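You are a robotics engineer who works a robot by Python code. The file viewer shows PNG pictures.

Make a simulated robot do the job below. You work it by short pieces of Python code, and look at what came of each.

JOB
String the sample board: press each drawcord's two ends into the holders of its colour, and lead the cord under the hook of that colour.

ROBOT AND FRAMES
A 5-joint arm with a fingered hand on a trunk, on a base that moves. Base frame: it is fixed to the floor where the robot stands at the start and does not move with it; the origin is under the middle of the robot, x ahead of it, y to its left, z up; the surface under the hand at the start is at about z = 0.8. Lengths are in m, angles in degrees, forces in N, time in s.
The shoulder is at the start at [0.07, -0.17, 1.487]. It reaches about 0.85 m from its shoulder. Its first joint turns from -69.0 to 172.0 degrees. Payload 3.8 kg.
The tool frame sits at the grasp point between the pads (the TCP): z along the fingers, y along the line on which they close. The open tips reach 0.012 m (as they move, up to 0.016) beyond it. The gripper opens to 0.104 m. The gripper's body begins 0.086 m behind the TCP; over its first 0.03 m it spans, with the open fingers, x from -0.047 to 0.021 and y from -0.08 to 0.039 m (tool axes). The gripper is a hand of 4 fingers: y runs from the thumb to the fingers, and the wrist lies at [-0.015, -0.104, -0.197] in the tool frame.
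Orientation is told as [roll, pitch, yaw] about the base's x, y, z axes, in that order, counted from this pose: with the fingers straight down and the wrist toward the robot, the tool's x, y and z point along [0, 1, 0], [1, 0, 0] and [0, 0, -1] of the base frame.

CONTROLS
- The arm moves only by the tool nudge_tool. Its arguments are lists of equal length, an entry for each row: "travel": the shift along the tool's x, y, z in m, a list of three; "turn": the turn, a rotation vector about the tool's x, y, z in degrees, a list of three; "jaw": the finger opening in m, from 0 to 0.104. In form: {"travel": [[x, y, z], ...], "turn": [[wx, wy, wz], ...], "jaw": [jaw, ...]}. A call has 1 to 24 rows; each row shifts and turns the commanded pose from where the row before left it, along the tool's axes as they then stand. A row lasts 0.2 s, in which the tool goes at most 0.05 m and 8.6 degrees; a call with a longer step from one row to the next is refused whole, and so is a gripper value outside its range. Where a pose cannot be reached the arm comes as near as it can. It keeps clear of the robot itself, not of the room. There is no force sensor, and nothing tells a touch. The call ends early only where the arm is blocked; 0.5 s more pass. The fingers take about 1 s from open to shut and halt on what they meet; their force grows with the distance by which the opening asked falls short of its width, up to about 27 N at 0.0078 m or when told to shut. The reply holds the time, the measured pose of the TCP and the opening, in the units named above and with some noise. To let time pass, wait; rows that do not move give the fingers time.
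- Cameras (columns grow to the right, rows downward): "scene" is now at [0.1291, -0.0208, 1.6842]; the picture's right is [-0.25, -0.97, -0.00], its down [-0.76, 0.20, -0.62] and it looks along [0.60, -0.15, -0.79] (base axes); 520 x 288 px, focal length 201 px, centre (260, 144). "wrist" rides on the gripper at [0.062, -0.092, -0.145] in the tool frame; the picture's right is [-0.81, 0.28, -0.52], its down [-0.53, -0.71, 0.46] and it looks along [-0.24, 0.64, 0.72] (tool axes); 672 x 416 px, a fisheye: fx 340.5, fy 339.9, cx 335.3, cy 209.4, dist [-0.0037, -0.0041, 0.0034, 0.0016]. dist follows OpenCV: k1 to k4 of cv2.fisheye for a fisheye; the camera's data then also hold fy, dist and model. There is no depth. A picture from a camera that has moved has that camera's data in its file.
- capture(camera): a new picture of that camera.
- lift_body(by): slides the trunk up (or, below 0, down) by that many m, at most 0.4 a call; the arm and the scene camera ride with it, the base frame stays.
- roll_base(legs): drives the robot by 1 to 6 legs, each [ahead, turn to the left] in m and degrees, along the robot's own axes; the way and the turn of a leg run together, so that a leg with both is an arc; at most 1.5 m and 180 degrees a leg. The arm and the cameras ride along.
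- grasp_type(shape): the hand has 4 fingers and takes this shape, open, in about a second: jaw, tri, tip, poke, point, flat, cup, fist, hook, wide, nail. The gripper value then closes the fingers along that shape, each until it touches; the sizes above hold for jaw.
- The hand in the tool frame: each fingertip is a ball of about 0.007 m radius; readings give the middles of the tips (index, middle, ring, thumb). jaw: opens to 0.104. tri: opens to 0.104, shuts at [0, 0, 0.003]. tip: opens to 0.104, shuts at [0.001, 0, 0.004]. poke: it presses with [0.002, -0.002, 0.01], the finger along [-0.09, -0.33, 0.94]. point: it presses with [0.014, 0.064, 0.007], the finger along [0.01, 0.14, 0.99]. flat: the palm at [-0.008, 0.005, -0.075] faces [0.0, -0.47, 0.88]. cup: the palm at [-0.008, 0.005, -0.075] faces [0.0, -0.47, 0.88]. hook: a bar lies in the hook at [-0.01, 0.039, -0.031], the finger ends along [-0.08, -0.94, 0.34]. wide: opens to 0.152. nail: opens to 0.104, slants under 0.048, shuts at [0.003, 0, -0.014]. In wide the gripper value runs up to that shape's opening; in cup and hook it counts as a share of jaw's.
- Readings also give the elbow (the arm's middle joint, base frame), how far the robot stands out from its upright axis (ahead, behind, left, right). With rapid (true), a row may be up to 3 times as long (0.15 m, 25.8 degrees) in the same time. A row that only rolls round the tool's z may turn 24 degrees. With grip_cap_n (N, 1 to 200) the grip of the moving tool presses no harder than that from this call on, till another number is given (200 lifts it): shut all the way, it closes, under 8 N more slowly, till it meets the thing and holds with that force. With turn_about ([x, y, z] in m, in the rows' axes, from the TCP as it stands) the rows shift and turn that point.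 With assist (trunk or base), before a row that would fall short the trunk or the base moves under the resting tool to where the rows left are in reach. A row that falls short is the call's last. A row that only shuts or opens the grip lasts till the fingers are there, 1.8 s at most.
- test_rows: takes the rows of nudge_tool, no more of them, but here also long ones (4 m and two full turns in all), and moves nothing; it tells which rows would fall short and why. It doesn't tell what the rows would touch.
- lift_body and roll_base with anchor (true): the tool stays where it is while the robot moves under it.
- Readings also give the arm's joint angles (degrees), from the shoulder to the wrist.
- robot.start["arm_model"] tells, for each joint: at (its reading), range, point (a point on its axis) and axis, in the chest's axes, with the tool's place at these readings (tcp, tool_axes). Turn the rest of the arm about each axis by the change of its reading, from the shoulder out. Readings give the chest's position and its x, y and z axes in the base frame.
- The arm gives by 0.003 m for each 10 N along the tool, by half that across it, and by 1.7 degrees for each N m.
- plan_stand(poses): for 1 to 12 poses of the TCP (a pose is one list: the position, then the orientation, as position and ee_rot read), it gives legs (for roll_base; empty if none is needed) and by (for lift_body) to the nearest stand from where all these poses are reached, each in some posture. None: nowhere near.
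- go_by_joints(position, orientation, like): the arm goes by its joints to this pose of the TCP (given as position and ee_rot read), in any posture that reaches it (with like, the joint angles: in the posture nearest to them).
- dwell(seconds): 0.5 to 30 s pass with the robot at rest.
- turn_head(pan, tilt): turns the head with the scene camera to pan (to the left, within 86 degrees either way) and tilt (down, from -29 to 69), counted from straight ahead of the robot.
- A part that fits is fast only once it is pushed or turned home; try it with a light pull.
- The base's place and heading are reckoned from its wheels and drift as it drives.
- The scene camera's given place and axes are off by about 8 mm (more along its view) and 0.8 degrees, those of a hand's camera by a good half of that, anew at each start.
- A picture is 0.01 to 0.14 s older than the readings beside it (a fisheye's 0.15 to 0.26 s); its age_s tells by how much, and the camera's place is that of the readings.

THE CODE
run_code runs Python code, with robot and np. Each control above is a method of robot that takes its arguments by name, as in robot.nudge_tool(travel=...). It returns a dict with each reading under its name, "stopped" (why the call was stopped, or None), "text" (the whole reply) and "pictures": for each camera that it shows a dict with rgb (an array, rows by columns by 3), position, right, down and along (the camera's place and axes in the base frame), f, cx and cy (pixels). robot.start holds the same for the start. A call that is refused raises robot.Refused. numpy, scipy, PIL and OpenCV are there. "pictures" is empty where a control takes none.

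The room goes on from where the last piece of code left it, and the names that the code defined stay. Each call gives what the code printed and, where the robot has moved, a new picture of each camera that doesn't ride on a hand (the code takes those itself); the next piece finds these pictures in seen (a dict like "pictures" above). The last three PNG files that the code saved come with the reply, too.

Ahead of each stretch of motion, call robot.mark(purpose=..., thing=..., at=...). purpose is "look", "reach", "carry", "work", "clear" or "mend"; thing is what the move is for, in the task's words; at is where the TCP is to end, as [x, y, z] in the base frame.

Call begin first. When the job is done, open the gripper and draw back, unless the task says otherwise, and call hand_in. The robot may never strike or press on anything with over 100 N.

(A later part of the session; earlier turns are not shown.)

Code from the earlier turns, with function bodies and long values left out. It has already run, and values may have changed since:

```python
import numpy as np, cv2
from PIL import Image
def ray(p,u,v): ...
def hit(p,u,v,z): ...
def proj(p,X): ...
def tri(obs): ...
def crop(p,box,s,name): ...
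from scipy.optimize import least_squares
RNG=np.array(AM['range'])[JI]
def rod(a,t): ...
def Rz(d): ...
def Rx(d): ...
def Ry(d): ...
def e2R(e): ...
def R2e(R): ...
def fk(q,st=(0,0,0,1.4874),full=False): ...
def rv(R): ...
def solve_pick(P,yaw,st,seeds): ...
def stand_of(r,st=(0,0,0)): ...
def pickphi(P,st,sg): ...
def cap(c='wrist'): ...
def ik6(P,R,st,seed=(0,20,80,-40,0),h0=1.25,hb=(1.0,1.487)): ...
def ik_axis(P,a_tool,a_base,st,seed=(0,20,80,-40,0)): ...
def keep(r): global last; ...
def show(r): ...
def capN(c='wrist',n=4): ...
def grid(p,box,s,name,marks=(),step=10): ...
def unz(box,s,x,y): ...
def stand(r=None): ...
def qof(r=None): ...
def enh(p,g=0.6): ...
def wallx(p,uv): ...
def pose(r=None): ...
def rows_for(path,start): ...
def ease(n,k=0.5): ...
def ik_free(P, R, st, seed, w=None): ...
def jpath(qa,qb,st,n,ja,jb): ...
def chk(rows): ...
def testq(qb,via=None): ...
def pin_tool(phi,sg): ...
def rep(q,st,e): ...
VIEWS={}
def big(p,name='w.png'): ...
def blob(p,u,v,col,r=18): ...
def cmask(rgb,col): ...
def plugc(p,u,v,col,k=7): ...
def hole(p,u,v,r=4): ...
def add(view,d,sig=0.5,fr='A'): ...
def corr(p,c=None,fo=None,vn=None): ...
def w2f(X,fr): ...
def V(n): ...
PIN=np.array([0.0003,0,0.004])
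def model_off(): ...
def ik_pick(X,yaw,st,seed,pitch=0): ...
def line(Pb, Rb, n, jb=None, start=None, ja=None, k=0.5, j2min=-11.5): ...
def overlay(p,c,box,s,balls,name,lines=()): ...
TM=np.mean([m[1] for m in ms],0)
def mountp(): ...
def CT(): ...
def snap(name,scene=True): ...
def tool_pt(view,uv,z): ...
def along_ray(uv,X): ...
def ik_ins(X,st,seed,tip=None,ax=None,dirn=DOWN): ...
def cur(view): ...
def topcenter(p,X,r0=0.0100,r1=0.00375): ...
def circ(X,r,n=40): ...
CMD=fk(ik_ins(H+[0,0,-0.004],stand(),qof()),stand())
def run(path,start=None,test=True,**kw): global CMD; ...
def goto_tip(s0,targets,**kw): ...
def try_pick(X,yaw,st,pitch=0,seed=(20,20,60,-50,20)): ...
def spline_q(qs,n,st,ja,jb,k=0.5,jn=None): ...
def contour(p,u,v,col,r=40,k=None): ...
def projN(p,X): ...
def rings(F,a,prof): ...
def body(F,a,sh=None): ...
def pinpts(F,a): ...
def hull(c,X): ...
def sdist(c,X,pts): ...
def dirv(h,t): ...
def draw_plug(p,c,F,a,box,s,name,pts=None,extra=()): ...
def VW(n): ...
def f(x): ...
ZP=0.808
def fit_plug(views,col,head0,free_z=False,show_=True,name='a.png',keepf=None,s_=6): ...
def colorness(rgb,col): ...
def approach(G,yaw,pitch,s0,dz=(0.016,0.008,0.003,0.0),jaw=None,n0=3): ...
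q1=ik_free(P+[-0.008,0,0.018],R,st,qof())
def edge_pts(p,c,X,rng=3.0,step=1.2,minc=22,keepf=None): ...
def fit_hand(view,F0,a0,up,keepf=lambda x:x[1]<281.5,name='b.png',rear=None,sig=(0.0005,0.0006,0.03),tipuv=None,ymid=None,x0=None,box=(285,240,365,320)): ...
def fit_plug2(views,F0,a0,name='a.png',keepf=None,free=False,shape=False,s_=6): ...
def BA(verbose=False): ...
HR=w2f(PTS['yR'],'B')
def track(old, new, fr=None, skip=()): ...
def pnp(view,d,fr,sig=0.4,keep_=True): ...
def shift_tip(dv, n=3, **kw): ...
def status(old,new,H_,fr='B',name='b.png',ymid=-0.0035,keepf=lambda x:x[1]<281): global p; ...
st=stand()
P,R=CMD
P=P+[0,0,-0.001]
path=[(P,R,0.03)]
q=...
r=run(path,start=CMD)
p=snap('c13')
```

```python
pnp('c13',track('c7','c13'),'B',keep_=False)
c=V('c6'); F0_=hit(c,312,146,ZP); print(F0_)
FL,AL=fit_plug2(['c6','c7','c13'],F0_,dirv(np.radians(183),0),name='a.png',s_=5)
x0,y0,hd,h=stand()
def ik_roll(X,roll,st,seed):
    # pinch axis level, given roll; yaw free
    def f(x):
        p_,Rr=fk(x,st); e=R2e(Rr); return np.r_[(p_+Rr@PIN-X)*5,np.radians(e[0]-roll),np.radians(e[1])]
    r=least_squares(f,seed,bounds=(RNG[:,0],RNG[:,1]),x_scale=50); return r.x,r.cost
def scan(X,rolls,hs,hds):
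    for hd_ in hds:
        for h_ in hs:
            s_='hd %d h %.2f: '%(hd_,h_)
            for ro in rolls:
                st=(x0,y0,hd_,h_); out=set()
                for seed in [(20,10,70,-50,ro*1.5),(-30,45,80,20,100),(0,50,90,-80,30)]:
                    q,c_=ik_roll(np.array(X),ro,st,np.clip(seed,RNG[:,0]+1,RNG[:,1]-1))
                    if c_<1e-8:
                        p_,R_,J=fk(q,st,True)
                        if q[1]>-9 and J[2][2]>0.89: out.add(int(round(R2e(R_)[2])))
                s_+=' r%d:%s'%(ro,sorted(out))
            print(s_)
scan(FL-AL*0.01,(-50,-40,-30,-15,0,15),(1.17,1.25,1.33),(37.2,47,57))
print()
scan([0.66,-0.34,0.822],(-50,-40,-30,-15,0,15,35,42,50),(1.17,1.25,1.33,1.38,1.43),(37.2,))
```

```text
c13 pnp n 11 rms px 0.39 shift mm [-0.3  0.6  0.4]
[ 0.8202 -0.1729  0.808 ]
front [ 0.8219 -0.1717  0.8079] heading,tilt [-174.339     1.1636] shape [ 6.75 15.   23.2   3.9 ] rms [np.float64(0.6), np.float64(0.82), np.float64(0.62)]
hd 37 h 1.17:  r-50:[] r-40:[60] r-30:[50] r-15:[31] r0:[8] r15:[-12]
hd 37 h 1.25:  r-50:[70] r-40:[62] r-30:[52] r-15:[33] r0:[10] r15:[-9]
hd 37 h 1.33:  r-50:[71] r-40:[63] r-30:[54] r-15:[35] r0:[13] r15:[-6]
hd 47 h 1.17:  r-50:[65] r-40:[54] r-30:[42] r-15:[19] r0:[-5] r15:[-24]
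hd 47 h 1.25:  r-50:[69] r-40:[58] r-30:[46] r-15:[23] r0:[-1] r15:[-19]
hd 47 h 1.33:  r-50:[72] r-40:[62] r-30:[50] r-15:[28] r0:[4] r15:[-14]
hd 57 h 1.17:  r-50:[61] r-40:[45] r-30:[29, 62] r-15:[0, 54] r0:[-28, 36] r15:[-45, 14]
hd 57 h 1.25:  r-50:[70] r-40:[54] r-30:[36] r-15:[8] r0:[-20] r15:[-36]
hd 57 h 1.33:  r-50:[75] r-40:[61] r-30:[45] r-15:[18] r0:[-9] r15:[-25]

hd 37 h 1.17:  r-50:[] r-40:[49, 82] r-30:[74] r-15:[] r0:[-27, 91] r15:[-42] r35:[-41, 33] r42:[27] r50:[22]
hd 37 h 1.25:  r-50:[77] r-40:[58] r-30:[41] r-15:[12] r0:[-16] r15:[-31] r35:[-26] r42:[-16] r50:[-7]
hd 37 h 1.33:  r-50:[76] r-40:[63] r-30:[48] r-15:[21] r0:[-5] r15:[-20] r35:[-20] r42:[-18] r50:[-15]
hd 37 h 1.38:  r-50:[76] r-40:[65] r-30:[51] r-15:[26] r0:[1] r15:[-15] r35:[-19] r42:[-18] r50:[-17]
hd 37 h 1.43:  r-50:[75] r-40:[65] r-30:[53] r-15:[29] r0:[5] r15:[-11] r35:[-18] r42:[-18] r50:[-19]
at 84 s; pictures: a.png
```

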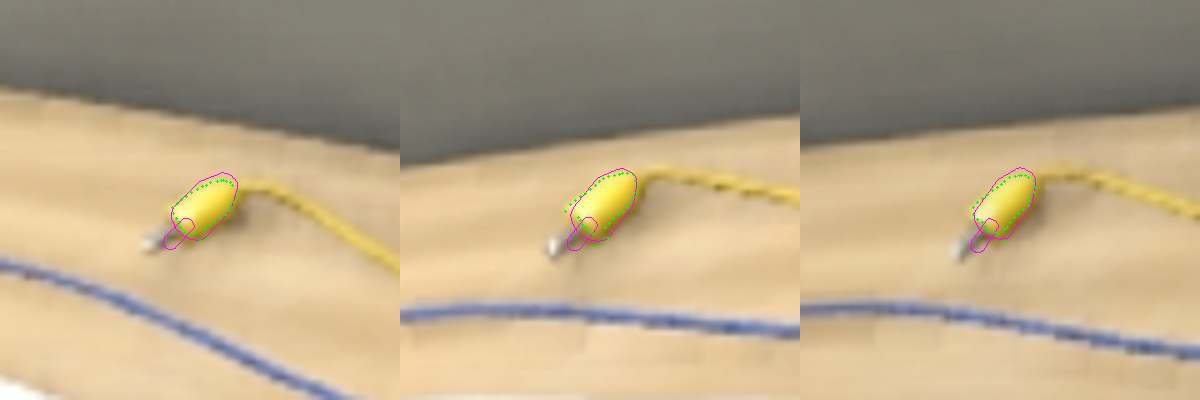

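```python
for n,t,rr in (('c6',(305,149.3),(322.3,138.8)),):
    c=V(n); a,b_=hit(c,*t,ZP),hit(c,*rr,ZP); print(a,b_,np.degrees(np.arctan2(*(a-b_)[[1,0]])))
FL,AL=fit_plug2(['c6','c7','c13'],b_+(a-b_)*0.68,(a-b_)/np.linalg.norm(a-b_),name='a.png',s_=5)
for X in ([0.69,-0.31,0.822],[0.68,-0.33,0.822]):
  for h_ in (1.22,1.25,1.28):
    st=(x0,y0,hd,h_)
    for ro in (-5,5,15,25,35,42,48):
        q,c_=ik_roll(np.array(X),ro,st,(0,30,90,-70,60)); print(X[:2],h_,ro,rep(q,st,c_*1e4))
for h_ in (1.22,1.25,1.28):
    st=(x0,y0,hd,h_); q,c_=ik_roll(FL-AL*0.01,-48,st,(20,10,70,-50,-50)); print(rep(q,st,c_*1e4))
```

```text
[ 0.8101 -0.1664  0.808 ] [ 0.8409 -0.1778  0.808 ] 159.69119777273008
front [ 0.822  -0.1714  0.8079] heading,tilt [184.4332   0.9709] shape [ 6.75 15.   23.2   3.9 ] rms [np.float64(0.57), np.float64(0.78), np.float64(0.57)]
[0.69, -0.31] 1.22 -5 q[  7  29 111 -93  44] e[-5  0 -5] elbow[ 0.4  -0.49  0.93] wrist z 1.02 
[0.69, -0.31] 1.22 5 q[  5  30 112 -94  63] e[  5   0 -21] elbow[ 0.39 -0.5   0.93] wrist z 1.02 
[0.69, -0.31] 1.22 15 q[  1  31 114 -90  79] e[ 15   0 -30] elbow[ 0.38 -0.52  0.93] wrist z 1.01 
[0.69, -0.31] 1.22 25 q[ -5  34 117 -82  92] e[ 25   0 -34] elbow[ 0.36 -0.54  0.94] wrist z 1.00 
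[0.69, -0.31] 1.22 35 q[-12  39 117 -68 103] e[ 35   0 -32] elbow[ 0.35 -0.58  0.95] wrist z 0.98 
[0.69, -0.31] 1.22 42 q[-18  43 116 -54 111] e[ 42   0 -28] elbow[ 0.35 -0.61  0.98] wrist z 0.96 
[0.69, -0.31] 1.22 48 q[-22  48 112 -38 116] e[ 48   0 -22] elbow[ 0.35 -0.63  1.  ] wrist z 0.95 
[0.69, -0.31] 1.25 -5 q[  4  28 107 -86  42] e[-5  0 -2] elbow[ 0.38 -0.49  0.95] wrist z 1.02 
[0.69, -0.31] 1.25 5 q[  3  29 109 -87  61] e[  5   0 -17] elbow[ 0.38 -0.5   0.95] wrist z 1.02 
[0.69, -0.31] 1.25 15 q[ -1  31 111 -83  77] e[ 15   0 -27] elbow[ 0.37 -0.52  0.96] wrist z 1.01 
[0.69, -0.31] 1.25 25 q[ -7  33 112 -74  90] e[ 25   0 -30] elbow[ 0.35 -0.55  0.96] wrist z 1.00 
[0.69, -0.31] 1.25 35 q[-13  37 112 -59 100] e[ 35   0 -29] elbow[ 0.34 -0.58  0.98] wrist z 0.98 
[0.69, -0.31] 1.25 42 q[-18  41 110 -46 106] e[ 42   0 -25] elbow[ 0.34 -0.6   1.  ] wrist z 0.96 
[0.69, -0.31] 1.25 48 q[-21  43 107 -33 111] e[ 48   0 -21] elbow[ 0.34 -0.62  1.01] wrist z 0.95 
[0.69, -0.31] 1.28 -5 q[  2  27 104 -79  40] e[-5  0  1] elbow[ 0.37 -0.49  0.98] wrist z 1.02 
[0.69, -0.31] 1.28 5 q[  1  28 104 -79  59] e[  5   0 -14] elbow[ 0.37 -0.5   0.98] wrist z 1.02 
[0.69, -0.31] 1.28 15 q[ -3  29 106 -75  75] e[ 15   0 -23] elbow[ 0.36 -0.52  0.98] wrist z 1.01 
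[0.69, -0.31] 1.28 25 q[ -8  32 107 -66  87] e[ 25   0 -27] elbow[ 0.34 -0.55  0.99] wrist z 1.00 
[0.69, -0.31] 1.28 35 q[-14  35 107 -52  97] e[ 35   0 -26] elbow[ 0.33 -0.57  1.  ] wrist z 0.98 
[0.69, -0.31] 1.28 42 q[-17  37 104 -40 102] e[ 42   0 -23] elbow[ 0.33 -0.59  1.01] wrist z 0.96 
[0.69, -0.31] 1.28 48 q[-19  39 101 -28 106] e[ 48   0 -20] elbow[ 0.33 -0.6   1.02] wrist z 0.95 
[0.68, -0.33] 1.22 -5 q[  4  31 113 -96  50] e[ -5   0 -10] elbow[ 0.39 -0.5   0.93] wrist z 1.02 
[0.68, -0.33] 1.22 5 q[  2  32 114 -97  69] e[  5   0 -26] elbow[ 0.39 -0.51  0.93] wrist z 1.02 
[0.68, -0.33] 1.22 15 q[ -2  34 117 -93  85] e[ 15   0 -34] elbow[ 0.38 -0.53  0.94] wrist z 1.01 
[0.68, -0.33] 1.22 25 q[ -8  37 119 -83  97] e[ 25   0 -37] elbow[ 0.36 -0.56  0.95] wrist z 1.00 
[0.68, -0.33] 1.22 35 q[-17  43 120 -67 109] e[ 35   0 -33] elbow[ 0.35 -0.61  0.97] wrist z 0.98 
[0.68, -0.33] 1.22 42 q[-24  51 117 -48 118] e[ 42   0 -25] elbow[ 0.36 -0.64  1.01] wrist z 0.96 
[0.68, -0.33] 1.22 48 q[-30  59 110 -25 123] e[ 48   0 -13] elbow[ 0.37 -0.66  1.05] wrist z 0.95 
[0.68, -0.33] 1.25 -5 q[  1  30 110 -89  48] e[-5  0 -7] elbow[ 0.38 -0.51  0.96] wrist z 1.02 
[0.68, -0.33] 1.25 5 q[  0  31 111 -89  67] e[  5   0 -22] elbow[ 0.37 -0.52  0.96] wrist z 1.02 
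[0.68, -0.33] 1.25 15 q[ -5  33 113 -84  82] e[ 15   0 -30] elbow[ 0.36 -0.54  0.96] wrist z 1.01 
[0.68, -0.33] 1.25 25 q[-11  36 115 -74  95] e[ 25   0 -33] elbow[ 0.35 -0.57  0.98] wrist z 1.00 
[0.68, -0.33] 1.25 35 q[-18  41 114 -58 106] e[ 35   0 -29] elbow[ 0.34 -0.61  1.  ] wrist z 0.98 
[0.68, -0.33] 1.25 42 q[-23  46 111 -42 112] e[ 42   0 -23] elbow[ 0.34 -0.63  1.02] wrist z 0.96 
[0.68, -0.33] 1.25 48 q[-26  50 106 -26 116] e[ 48   0 -16] elbow[ 0.35 -0.65  1.04] wrist z 0.95 
[0.68, -0.33] 1.28 -5 q[ -1  29 106 -81  45] e[-5  0 -3] elbow[ 0.37 -0.51  0.98] wrist z 1.02 
[0.68, -0.33] 1.28 5 q[ -2  30 107 -81  64] e[  5   0 -18] elbow[ 0.36 -0.52  0.99] wrist z 1.02 
[0.68, -0.33] 1.28 15 q[ -6  32 109 -76  80] e[ 15   0 -26] elbow[ 0.35 -0.54  0.99] wrist z 1.01 
[0.68, -0.33] 1.28 25 q[-12  35 110 -66  92] e[ 25   0 -29] elbow[ 0.34 -0.57  1.  ] wrist z 1.00 
[0.68, -0.33] 1.28 35 q[-18  39 108 -50 101] e[ 35   0 -26] elbow[ 0.33 -0.6   1.02] wrist z 0.98 
[0.68, -0.33] 1.28 42 q[-22  42 105 -36 107] e[ 42   0 -22] elbow[ 0.33 -0.62  1.03] wrist z 0.96 
[0.68, -0.33] 1.28 48 q[-24  44 101 -23 110] e[ 48   0 -17] elbow[ 0.33 -0.63  1.04] wrist z 0.95 
q[ 24  14  76 -44 -46] e[-48   0  68] elbow[ 0.42 -0.37  0.93] wrist z 0.95 
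q[ 23  14  71 -38 -47] e[-48   0  68] elbow[ 0.42 -0.36  0.96] wrist z 0.95 
q[ 24  13  64 -32 -47] e[-48   0  69] elbow[ 0.42 -0.36  0.99] wrist z 0.95
at 84 s; pictures: a.png
```

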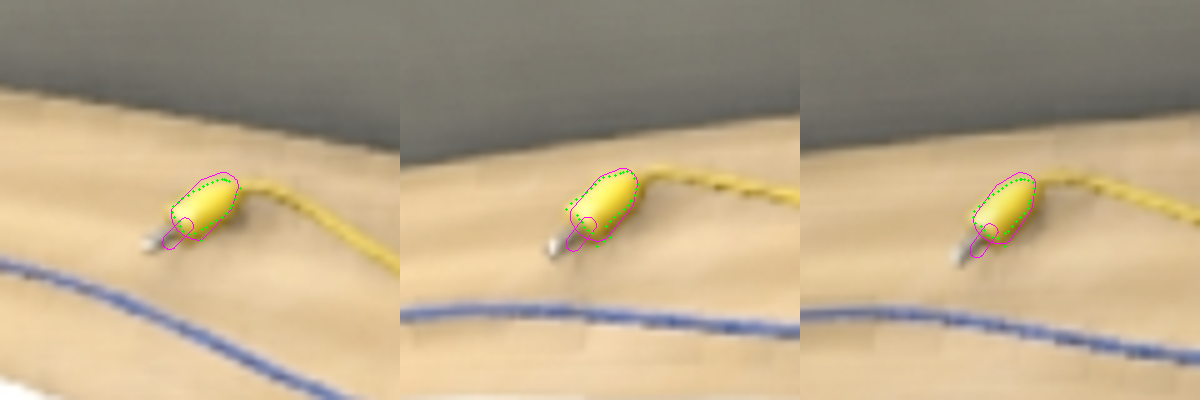

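```python
CL=np.array([0.8285,-0.1733,0.808])
st=stand(); stl=(*st[:3],st[3]-0.12)
qP,c_=ik_roll(CL+[-0.015,0.003,0.04],-47,stl,(20,10,70,-50,-50)); print(rep(qP,stl,c_*1e4))
path=spline_q([qof(),qP],24,st,0.03,0.028,k=0.25)
for a in path[::3]: print(a[0],R2e(a[1]),(a[0]+a[1]@TM)[2])
print(chk(rows_for(path,fk(qof(),st))))
robot.mark(purpose='mend',thing='yellow drawcord, dropped left end (pick it up to turn it)',at=[0.826,-0.172,0.811])
assert min(a[0][2] for a in path)>0.87 and max(a[0][0] for a in path)<0.83
r=run(path,start=fk(qof(),st)); JAW=0.028
p=snap('d0')
r=keep(robot.lift_body(by=-0.12)); show(r)
p=snap('d1'); big(VIEWS['d0'],'a.png'); big(p); grid(VIEWS['d1s'],(320,150,400,230),12,'s.png')
```

```text
q[ 21  14  81 -47 -45] e[-47   0  68] elbow[ 0.41 -0.37  0.96] wrist z 1.00 
[ 0.6019 -0.4657  0.8909] [51.0029  0.8684  6.6882] 1.0321787244431715
[ 0.6381 -0.4461  0.8749] [ 40.1269 -11.4841   8.4204] 1.0047548953379748
[ 0.678  -0.4209  0.8625] [ 25.6793 -21.5618  13.2515] 0.975400496686383
[ 0.7169 -0.3889  0.8574] [  8.2597 -26.9527  21.6483] 0.9515523766269002
[ 0.7507 -0.3491  0.8626] [ -9.4698 -26.5465  32.1725] 0.9401594410259451
[ 0.7771 -0.302   0.8798] [-24.4162 -21.3286  42.7465] 0.945232554518707
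[ 0.7957 -0.2506  0.9084] [-35.4861 -13.5113  52.649 ] 0.96652649972785
[ 0.8069 -0.2     0.9451] [-43.2357  -5.1541  61.955 ] 0.9995045273281289
(np.float64(0.021268008846030816), np.float64(5.727046703896529))
Traceback (most recent call last):
  File "code75", line 9, in <module>
    assert min(a[0][2] for a in path)>0.87 and max(a[0][0] for a in path)<0.83
           ^^^^^^^^^^^^^^^^^^^^^^^^^^^^^^^^^^^^^^^^^^^^^^^^^^^^^^^^^^^^^^^^^^^
AssertionError
at 84 s; pictures: none, as the robot has not moved
```

```python
def via_up(qa,qb,st,z,frac=0.5,xy=None):
    qm=qa+(qb-qa)*frac; P,R=fk(qm,st); P=P.copy(); P[2]=z
    if xy is not None: P[:2]=xy
    f=lambda x:np.r_[(fk(x,st)[0]-P)*1000,(x-qm)*0.1]
    return least_squares(f,qm,bounds=(RNG[:,0],RNG[:,1])).x
qv=via_up(qof(),qP,st,0.935)
path=spline_q([qof(),qv,qP],20,st,0.03,0.028,k=0.3)
for a in path[::3]: print(a[0],R2e(a[1]),(a[0]+a[1]@TM)[2])
print(chk(rows_for(path,fk(qof(),st))))
assert min(a[0][2] for a in path)>0.885 and max(a[0][0] for a in path)<0.83
r=run(path,start=fk(qof(),st)); JAW=0.028
p=snap('d0')
r=keep(robot.lift_body(by=-0.12)); show(r)
p=snap('d1'); big(VIEWS['d0'],'a.png'); big(p); grid(VIEWS['d1s'],(320,150,400,230),12,'s.png')
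```

```text
[ 0.5951 -0.4609  0.9011] [52.0036  2.0218  9.2036] 1.042899020779649
[ 0.6135 -0.4281  0.9137] [42.951  -9.3623 17.8104] 1.0454827911287072
[ 0.65   -0.3981  0.9229] [ 26.8169 -22.3119  27.6255] 1.0336873257881614
[ 0.7057 -0.3751  0.9309] [  2.2331 -31.1267  39.4687] 1.0093368741286817
[ 0.7642 -0.3516  0.9373] [-23.8069 -29.4671  49.6499] 0.9854702261506575
[ 0.8029 -0.3008  0.9419] [-40.1064 -18.3008  55.1919] 0.9800521932653803
[ 0.8133 -0.2062  0.9596] [-46.2715  -4.1739  63.5101] 1.0079675962713974
(np.float64(0.03868746815428835), np.float64(8.009056479515083))
t 89.1 P [0.8113, -0.168, 0.9704] e [-46.8, -0.2, 67.7] w 0.0259 q [21.1, 13.6, 81.5, -47.1, -45.2] base [0.0902, -0.3046, 37.2] h 1.3774 stopped None
d0 reading - camera-derived TCP (mm) [ 0.4379 -0.1258 -0.7845] deg [ 0.1241  0.0717 -0.0007]
t 91.0 P [0.8108, -0.1679, 0.8514] e [-46.8, -0.2, 67.8] w 0.0259 q [21.2, 13.7, 81.3, -46.9, -45.2] base [0.0902, -0.3046, 37.2] h 1.2597 stopped None
d1 reading - camera-derived TCP (mm) [ 0.6649  0.4321 -0.5345] deg [0.1049 0.1182 0.1576]
at 91 s; pictures: scene, a.png, w.png, s.png
```

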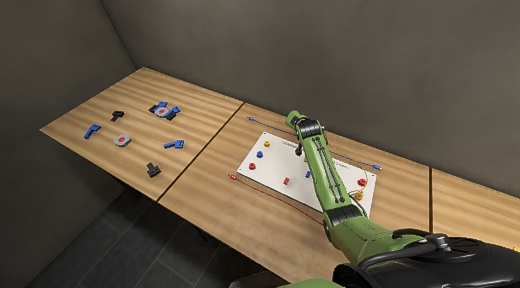

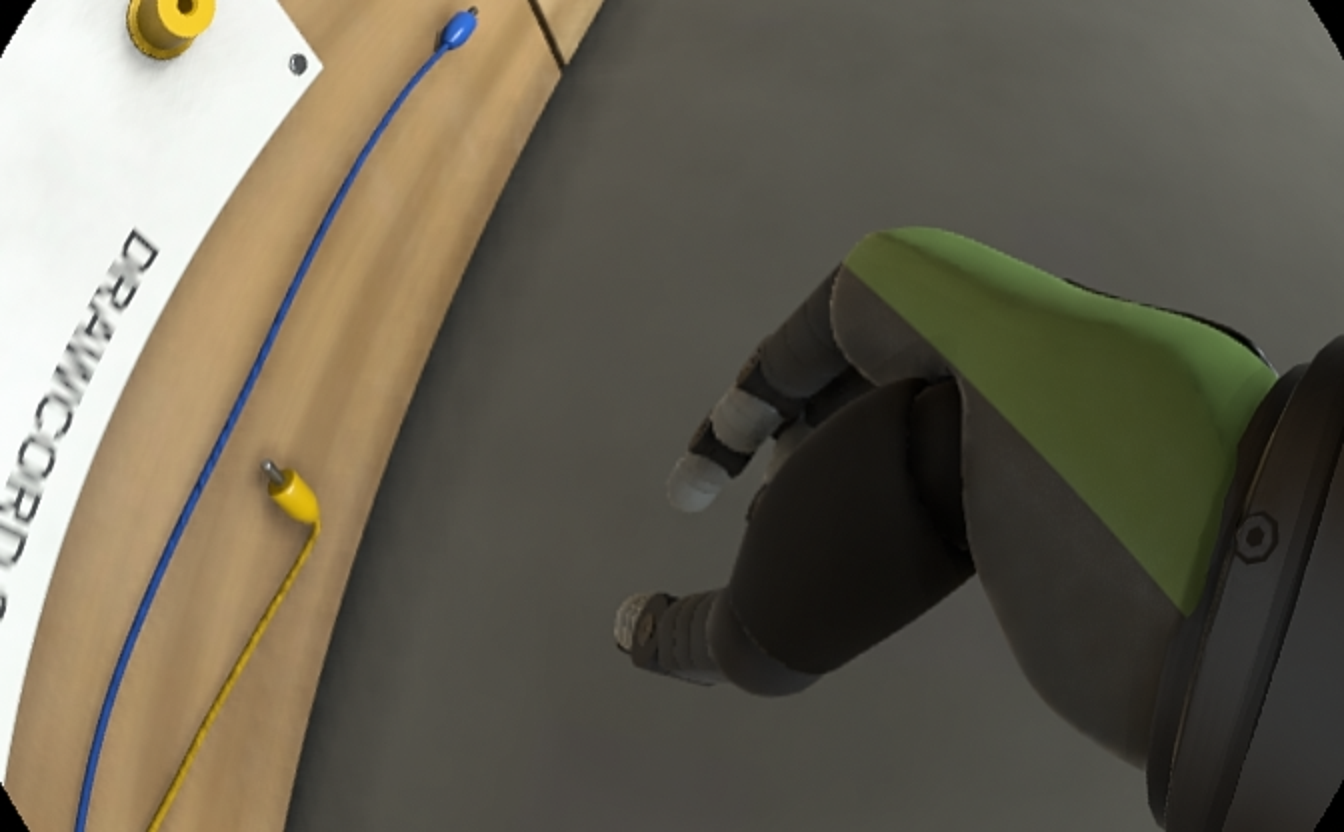

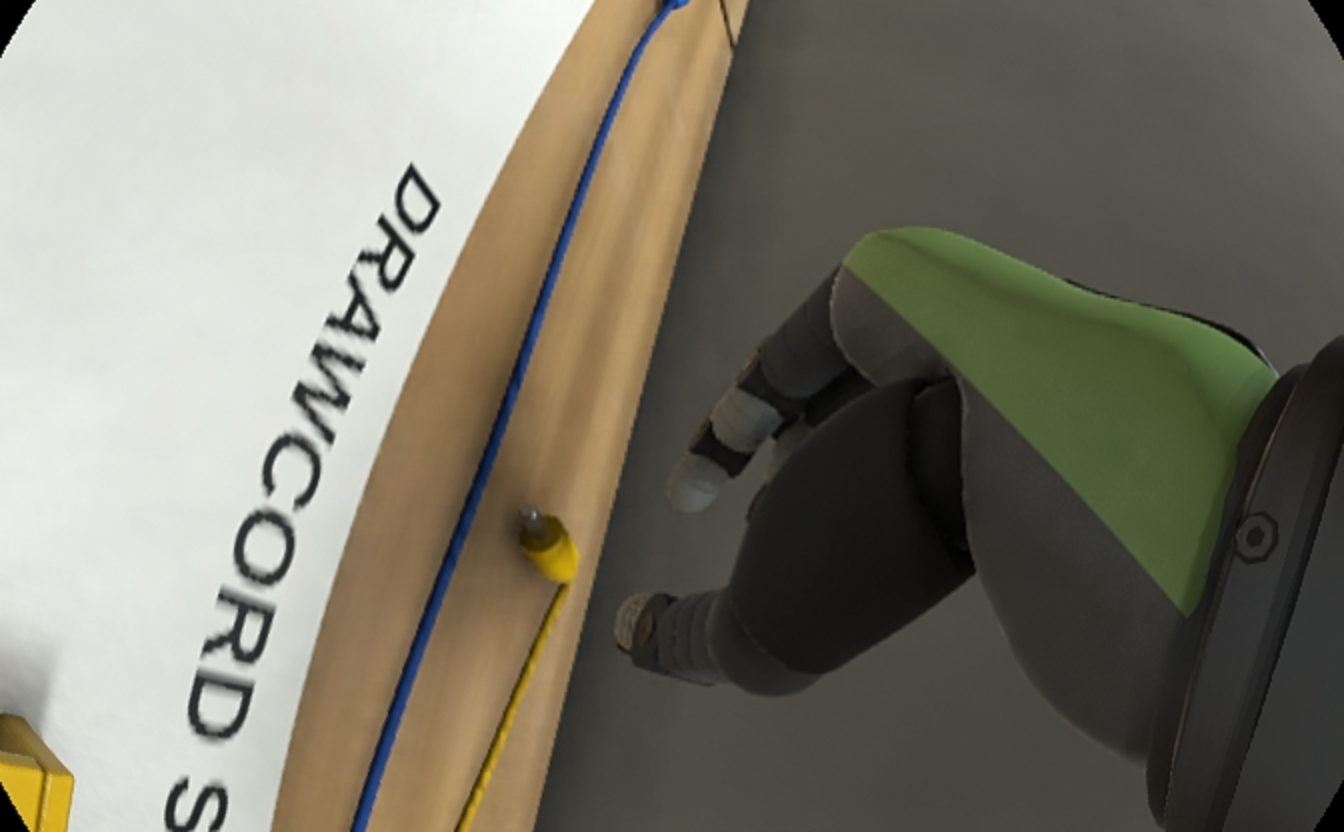

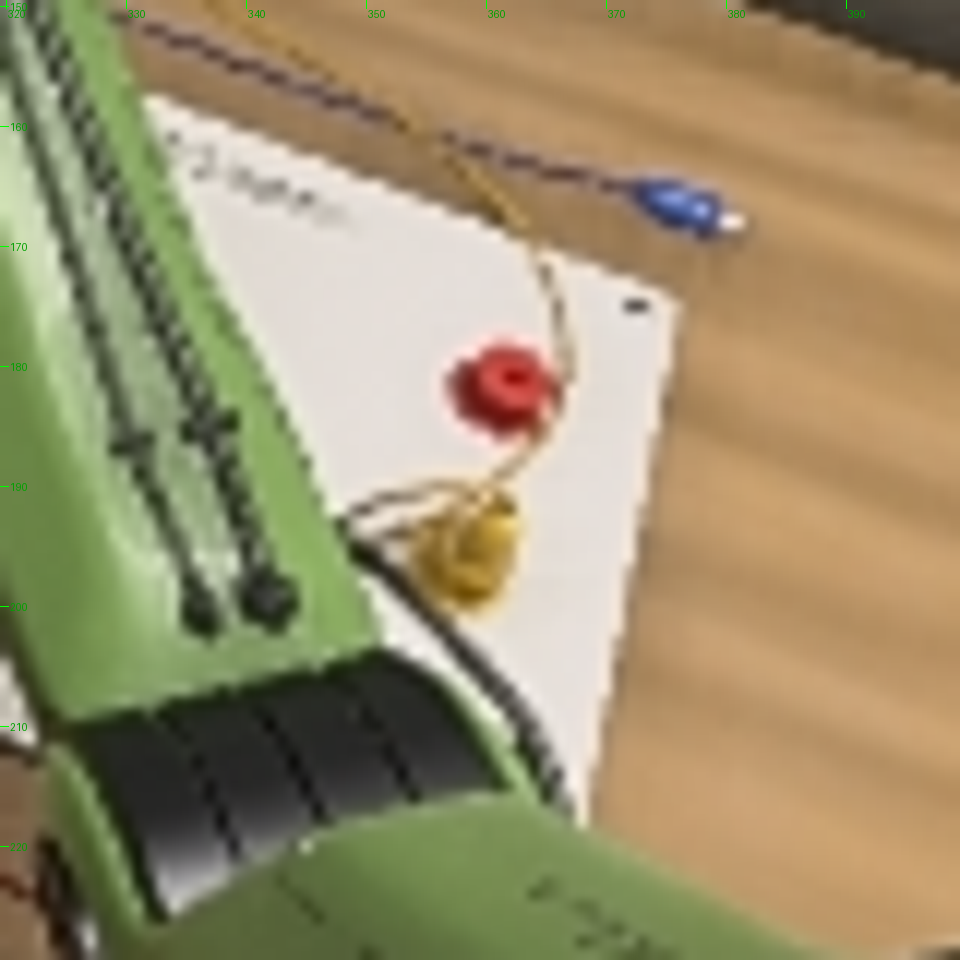

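```python
b=(0,0,672,416)
pnp('d0',dict(c1=unz(b,2,323,68),s1=unz(b,2,298,64),pbL=unz(b,2,458,31),yL=unz(b,2,186,5)),'B',sig=0.7,keep_=False)
t,_=tri([(V('d0'),133.5,232.3),(V('d1'),264.5,257.5)]); print(t,_)
t=hit(V('d0'),133.5,232.3,ZP); rr=hit(V('d0'),155.5,259,ZP); a_=(t-rr)/np.linalg.norm(t-rr); print(t,rr,np.degrees(np.arctan2(a_[1],a_[0])))
FL,AL=fit_plug2(['d0','d1'],t-a_*0.01,a_,name='a.png',s_=8)
```

```text
d0 pnp n 4 rms px 0.22 shift mm [-0.6  0.1 -0.4]
[ 0.8117 -0.1657  0.8066] [array([-0.1,  0.4]), array([ 0.1, -0.6])]
[ 0.8106 -0.1656  0.808 ] [ 0.8415 -0.1782  0.808 ] 157.7428919561947
front [ 0.8194 -0.1692  0.8075] heading,tilt [160.7105   0.0583] shape [ 6.75 15.   23.2   3.9 ] rms [np.float64(0.29), np.float64(0.34)]
at 91 s; pictures: a.png
```

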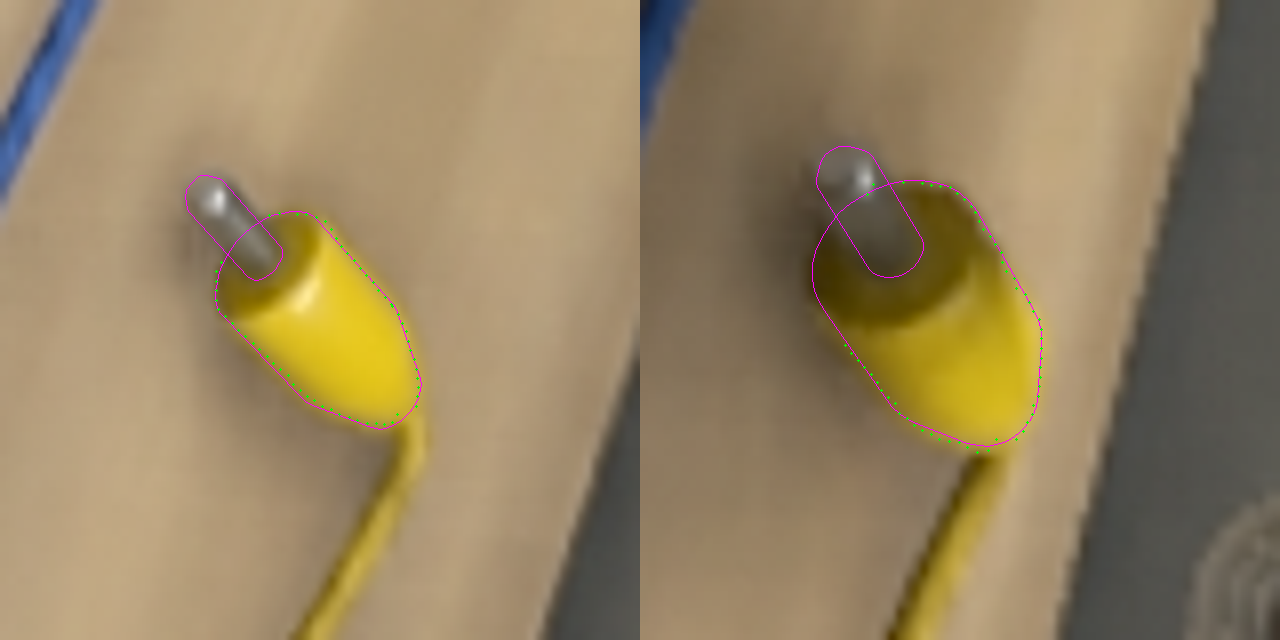

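```python
PIN=np.array([0.0003,-0.002,0.0037])
def approach_roll(G,roll,s0,dz=(0.014,0.007,0.0025,0.0),n0=3):
    st=stand(); q,c_=ik_roll(G+[0,0,dz[0]],roll,st,qof()); path=line(*fk(q,st),n0,JAW,start=s0,k=0.2)
    for z in dz[1:]:
        q,c_=ik_roll(G+[0,0,z],roll,st,q); assert c_<1e-8; path.append((*fk(q,st),JAW))
    print(rep(q,st,0)); return path
G=FL-AL*0.0085; G[2]=0.8083; s0=cur('d1')
r=run(approach_roll(G,-47.5,s0),start=s0); print(r['fingertips'],r['chest axes'][2])
p=snap('d2'); a_=np.array(overlay(p,CT(),(280,220,390,330),7,[(None,p['tips'][i],0.007,(255,0,0)) for i in(0,3)],None)); print(p['P']+p['R']@PIN-G)
Image.fromarray(a_).save('a.png')
```

```text
q[ 23  13  70 -37 -47] e[-48   0  68] elbow[ 0.42 -0.36  0.97] wrist z 0.96 
t 92.7 P [0.8261, -0.1678, 0.8111] e [-47.7, 0.0, 68.5] w 0.0259 q [23.0, 13.3, 69.8, -36.8, -46.7] base [0.0902, -0.3046, 37.2] h 1.2597 stopped None
[[0.0, 0.0223, 0.0052], [-0.0088, -0.0036, -0.047], [-0.0254, -0.0074, -0.0564], [-0.0003, -0.022, 0.0031]] [-0.0002, -0.0003, 1.0]
d2 reading - camera-derived TCP (mm) [-0.2175  0.7215 -0.4744] deg [ 0.0114 -0.0228  0.1262]
[0.0005 0.0006 0.0006]
at 93 s; pictures: scene, a.png
```

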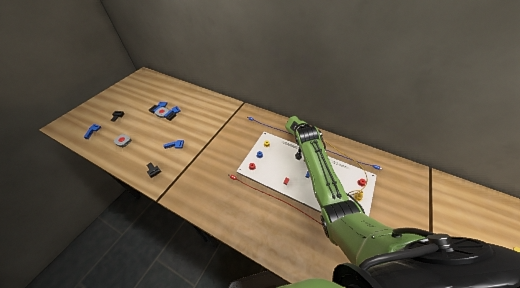

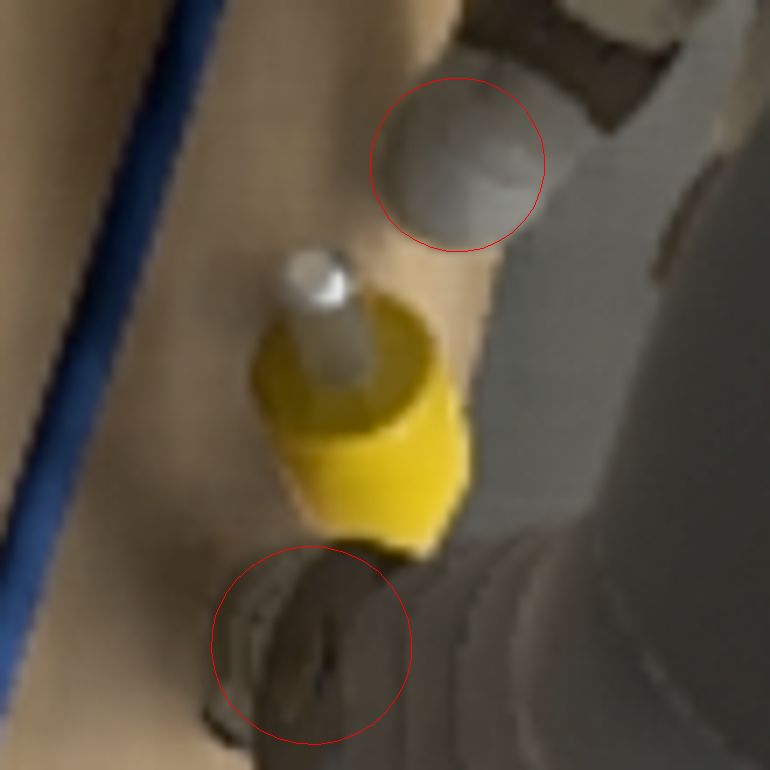

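```python
r=run([(CMD[0]+[0,0,-0.0005],CMD[1],0.0)],start=CMD,test=False,grip_cap_n=7); JAW=0.0; print(r['fingertips'])
assert r['gripper_width']>0.006
robot.mark(purpose='mend',thing='yellow drawcord, dropped left end (lay it down turned)',at=[0.69,-0.305,0.826])
st=stand(); P,R=CMD
q1=ik_free(P+[-0.006,-0.004,0.02],R,st,qof())
XS=np.array([0.69,-0.305,0.8215])
q3,c_=ik_roll(XS+[0,-0.015,0.035],5,st,(0,30,100,-80,60)); print(rep(q3,st,c_*1e4))
qv=via_up(q1,q3,st,0.875)
path=spline_q([qof(),q1,qv,q3],18,st,0,0,k=0.5)
for a in path[::3]: print(a[0],R2e(a[1]),(a[0]+a[1]@TM)[2])
r=run(path,start=fk(qof(),st)); print(r['fingertips'])
p=snap('d3'); big(p); grid(VIEWS['d3s'],(250,120,400,230),9,'s.png')
```

```text
t 93.6 P [0.8258, -0.1674, 0.8115] e [-47.7, -0.1, 68.5] w 0.0027 q [23.0, 13.3, 69.8, -36.8, -46.7] base [0.0902, -0.3046, 37.2] h 1.2597 stopped None
[[-0.0006, 0.0131, 0.0057], [-0.0082, -0.0041, -0.0474], [-0.0254, -0.0074, -0.0564], [-0.0002, -0.0136, 0.0042]]
Traceback (most recent call last):
  File "code79", line 3, in <module>
    assert r['gripper_width']>0.006
           ^^^^^^^^^^^^^^^^^^^^^^^^
AssertionError
at 94 s; pictures: scene
```

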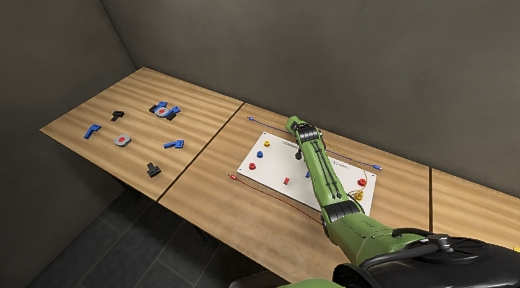

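```python
p=snap('d2b'); overlay(p,CT(),(280,220,390,330),7,[(None,p['tips'][i],0.007,(255,0,0)) for i in(0,3)],'a.png')
```

```text
d2b reading - camera-derived TCP (mm) [-0.2422  0.6476 -0.5015] deg [ 0.0699 -0.0237  0.112 ]
at 94 s; pictures: a.png
```

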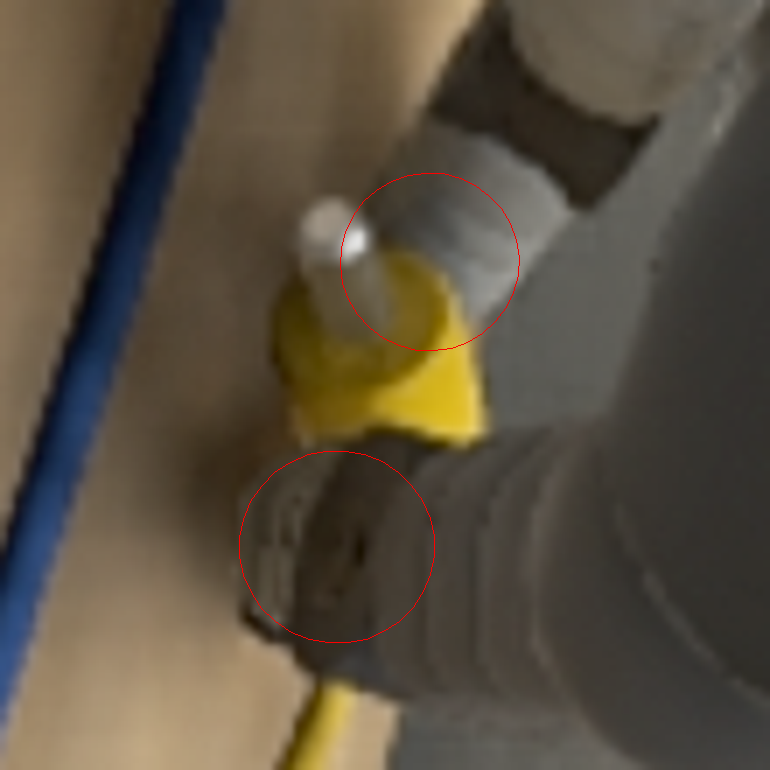

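```python
robot.mark(purpose='mend',thing='yellow drawcord, dropped left end (lay it down turned)',at=[0.69,-0.305,0.826])
st=stand(); P,R=CMD
q1=ik_free(P+[-0.006,-0.004,0.02],R,st,qof())
XS=np.array([0.69,-0.305,0.8215])
q3,c_=ik_roll(XS+[0,-0.015,0.035],5,st,(0,30,100,-80,60)); print(rep(q3,st,c_*1e4))
qv=via_up(q1,q3,st,0.875)
path=spline_q([qof(),q1,qv,q3],19,st,0,0,k=0.4)
for a in path[::3]: print(a[0],R2e(a[1]),(a[0]+a[1]@TM)[2])
r=run(path,start=fk(qof(),st)); print(r['fingertips'])
p=snap('d3'); big(p); grid(VIEWS['d3s'],(250,120,400,230),9,'s.png')
```

```text
q[  4  31 111 -94  65] e[  5   0 -23] elbow[ 0.39 -0.5   0.97] wrist z 1.06 
[ 0.8225 -0.1712  0.8232] [-47.8244   0.1359  68.2928] 0.8746506586522271
[ 0.8035 -0.1895  0.8575] [-44.2635  -1.7802  63.6217] 0.9150003317910356
[ 0.7787 -0.2255  0.8706] [-31.0436  -7.1597  47.0061] 0.9505392173403311
[ 0.7518 -0.2586  0.8753] [-15.8394  -9.0574  25.1343] 0.9818300554819739
[ 0.7267 -0.2847  0.8747] [-4.3975 -6.7963  4.7774] 1.0027278672653408
[ 0.7063 -0.3058  0.8686] [  2.1887  -3.0675 -11.5785] 1.0108878891883144
[ 0.6916 -0.3213  0.8602] [  5.       0.     -22.8663] 1.0102717942749206
t 97.9 P [0.6922, -0.3222, 0.8578] e [4.8, 0.1, -22.7] w 0.0103 q [4.0, 30.7, 111.1, -93.4, 65.3] base [0.0902, -0.3046, 37.2] h 1.2596 stopped None
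[[0.0009, 0.0119, 0.0044], [-0.0084, -0.0042, -0.054], [-0.025, -0.0066, -0.0623], [-0.0005, -0.013, 0.0029]]
d3 reading - camera-derived TCP (mm) [-0.1958  1.0315 -0.3555] deg [-0.1579  0.0695  0.0212]
at 98 s; pictures: scene, w.png, s.png
```

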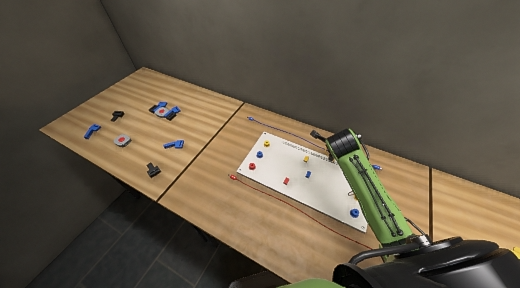

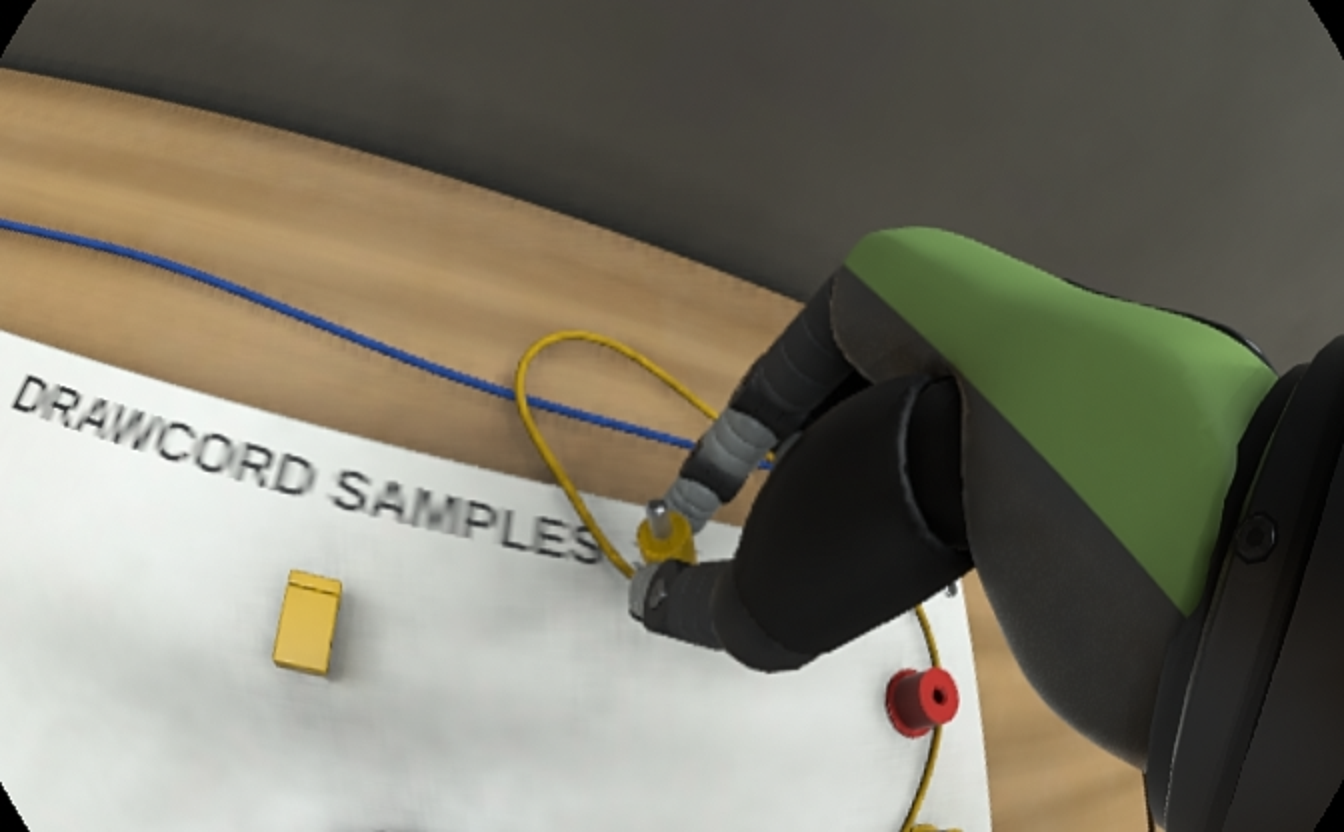

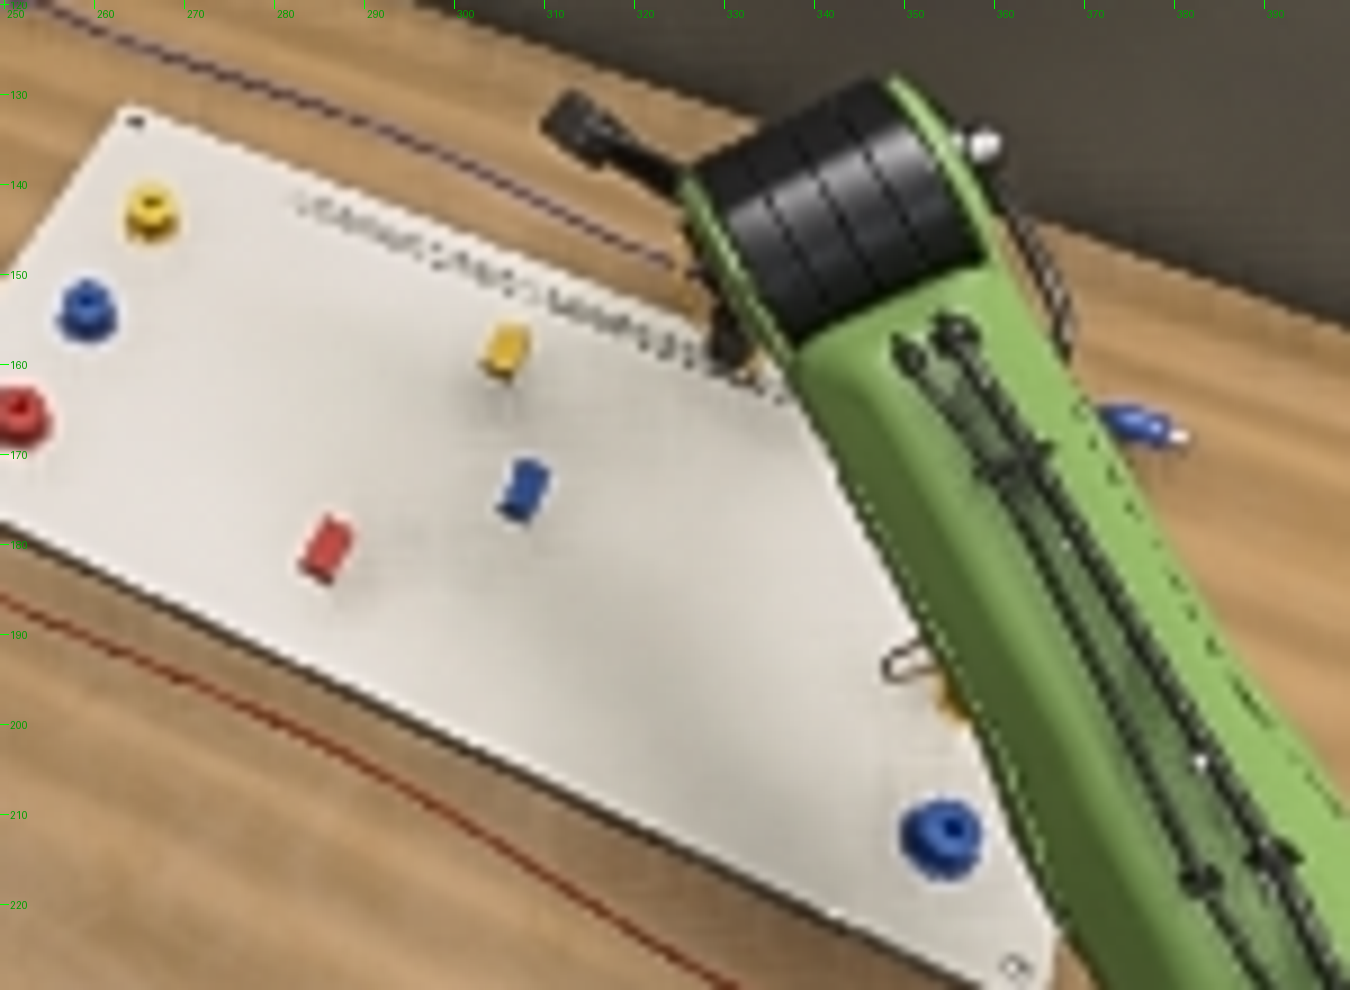

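```python
from scipy.interpolate import make_interp_spline
def cart_path(Xs,n,ikf,k=0.4,jaw=None):
    Xs=np.array(Xs); d=np.r_[0,np.cumsum(np.linalg.norm(np.diff(Xs,axis=0),axis=1)**0.7)]; sp_=make_interp_spline(d/d[-1],Xs,k=min(2,len(Xs)-1)); st=stand(); q=qof(); out=[]
    for s_ in ease(n,k):
        q=ikf(sp_(s_),q,s_); out.append((*fk(q,st),JAW if jaw is None else jaw))
    return out
def f_roll(ro):
    def g(X,q,s_):
        q,c_=ik_roll(X,ro(s_) if callable(ro) else ro,stand(),q); assert c_<1e-8,(X,c_); return q
    return g
X0=CMD[0]+CMD[1]@PIN
path=cart_path([X0,[0.678,-0.372,0.852],[0.660,-0.368,0.846],[0.664,-0.308,0.838]],13,f_roll(lambda s_:5-3*s_))
for a in path[::2]: print(a[0],R2e(a[1]))
r=run(path,start=CMD); print(r['fingertips'])
p=snap('d4'); big(p)
```

```text
[ 0.6923 -0.3334  0.8603] [  4.8413  -0.     -26.1708]
[ 0.6905 -0.3578  0.8594] [  4.4224  -0.     -33.5362]
[ 0.6812 -0.3728  0.8563] [  3.9117  -0.     -37.6922]
[ 0.6639 -0.3713  0.8506] [  3.3617  -0.     -34.1678]
[ 0.655  -0.3561  0.8458] [  2.8248  -0.     -26.    ]
[ 0.6576 -0.3326  0.843 ] [  2.3534  -0.     -17.5682]
[ 0.6659 -0.3088  0.8417] [  2.      -0.     -11.1197]
t 101.5 P [0.6658, -0.3098, 0.8391] e [1.9, -0.1, -11.3] w 0.0083 q [-0.3, 28.6, 113.7, -88.6, 55.7] base [0.0902, -0.3046, 37.2] h 1.2597 stopped None
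[[0.0, 0.0134, 0.0046], [-0.0079, -0.0046, -0.0529], [-0.0251, -0.0058, -0.0608], [-0.0002, -0.0125, 0.0025]]
d4 reading - camera-derived TCP (mm) [ 0.347   1.1849 -0.854 ] deg [-0.2043 -0.0214 -0.0431]
at 102 s; pictures: scene, w.png
```

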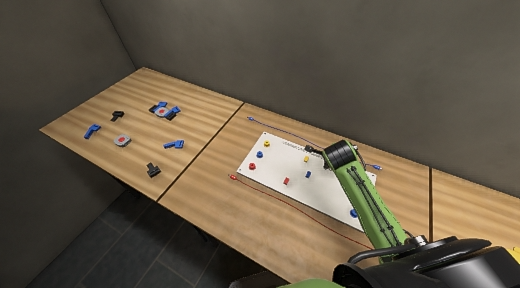

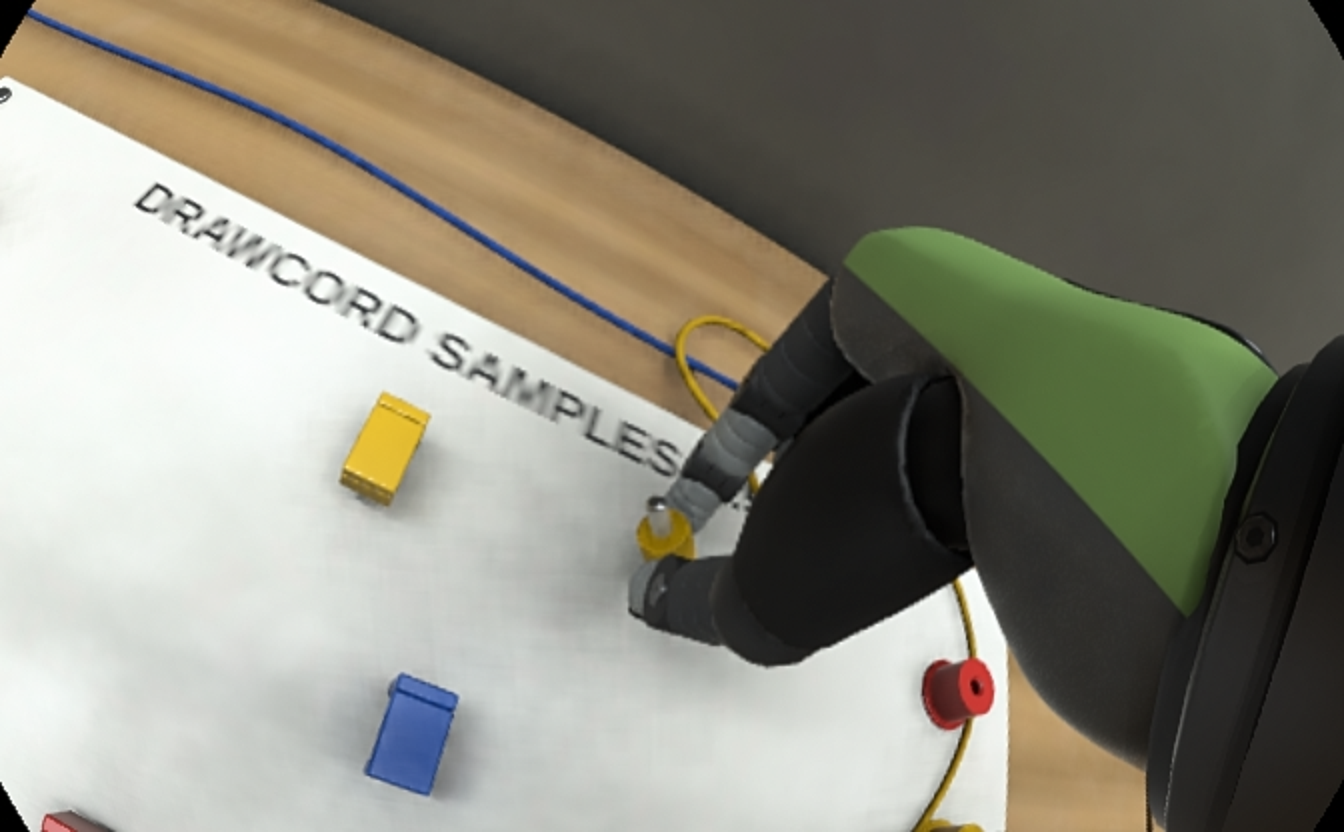

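```python
X0=CMD[0]+CMD[1]@PIN; off=CMD[0]-(p['Pc']+p['Pr'])/2; print(off)
path=cart_path([X0,X0+[0.001,0.003,-0.007],np.array([0.666,-0.301,0.8225])+off*[0,0,1]],6,f_roll(lambda s_:2+6*s_),k=0.7)
r=run(path,start=CMD,grip_cap_n=3); print(r['fingertips'],r['chest axes'][2])
p=snap('d5'); grid(enh(p,0.8),(260,220,400,340),8,'a.png')
```

```text
[0.0003 0.0016 0.0022]
t 103.0 P [0.669, -0.3035, 0.8258] e [7.7, 0.1, -15.5] w 0.0078 q [-1.9, 28.0, 112.0, -83.6, 63.0] base [0.0902, -0.3046, 37.2] h 1.2597 stopped None
[[0.0002, 0.0125, 0.0034], [-0.0079, -0.0046, -0.0529], [-0.0251, -0.0058, -0.0608], [0.0007, -0.0118, 0.003]] [-0.0001, -0.0002, 1.0]
d5 reading - camera-derived TCP (mm) [ 0.4126 -0.8172 -0.8868] deg [-0.134   0.0594 -0.0083]
at 103 s; pictures: scene, a.png
```

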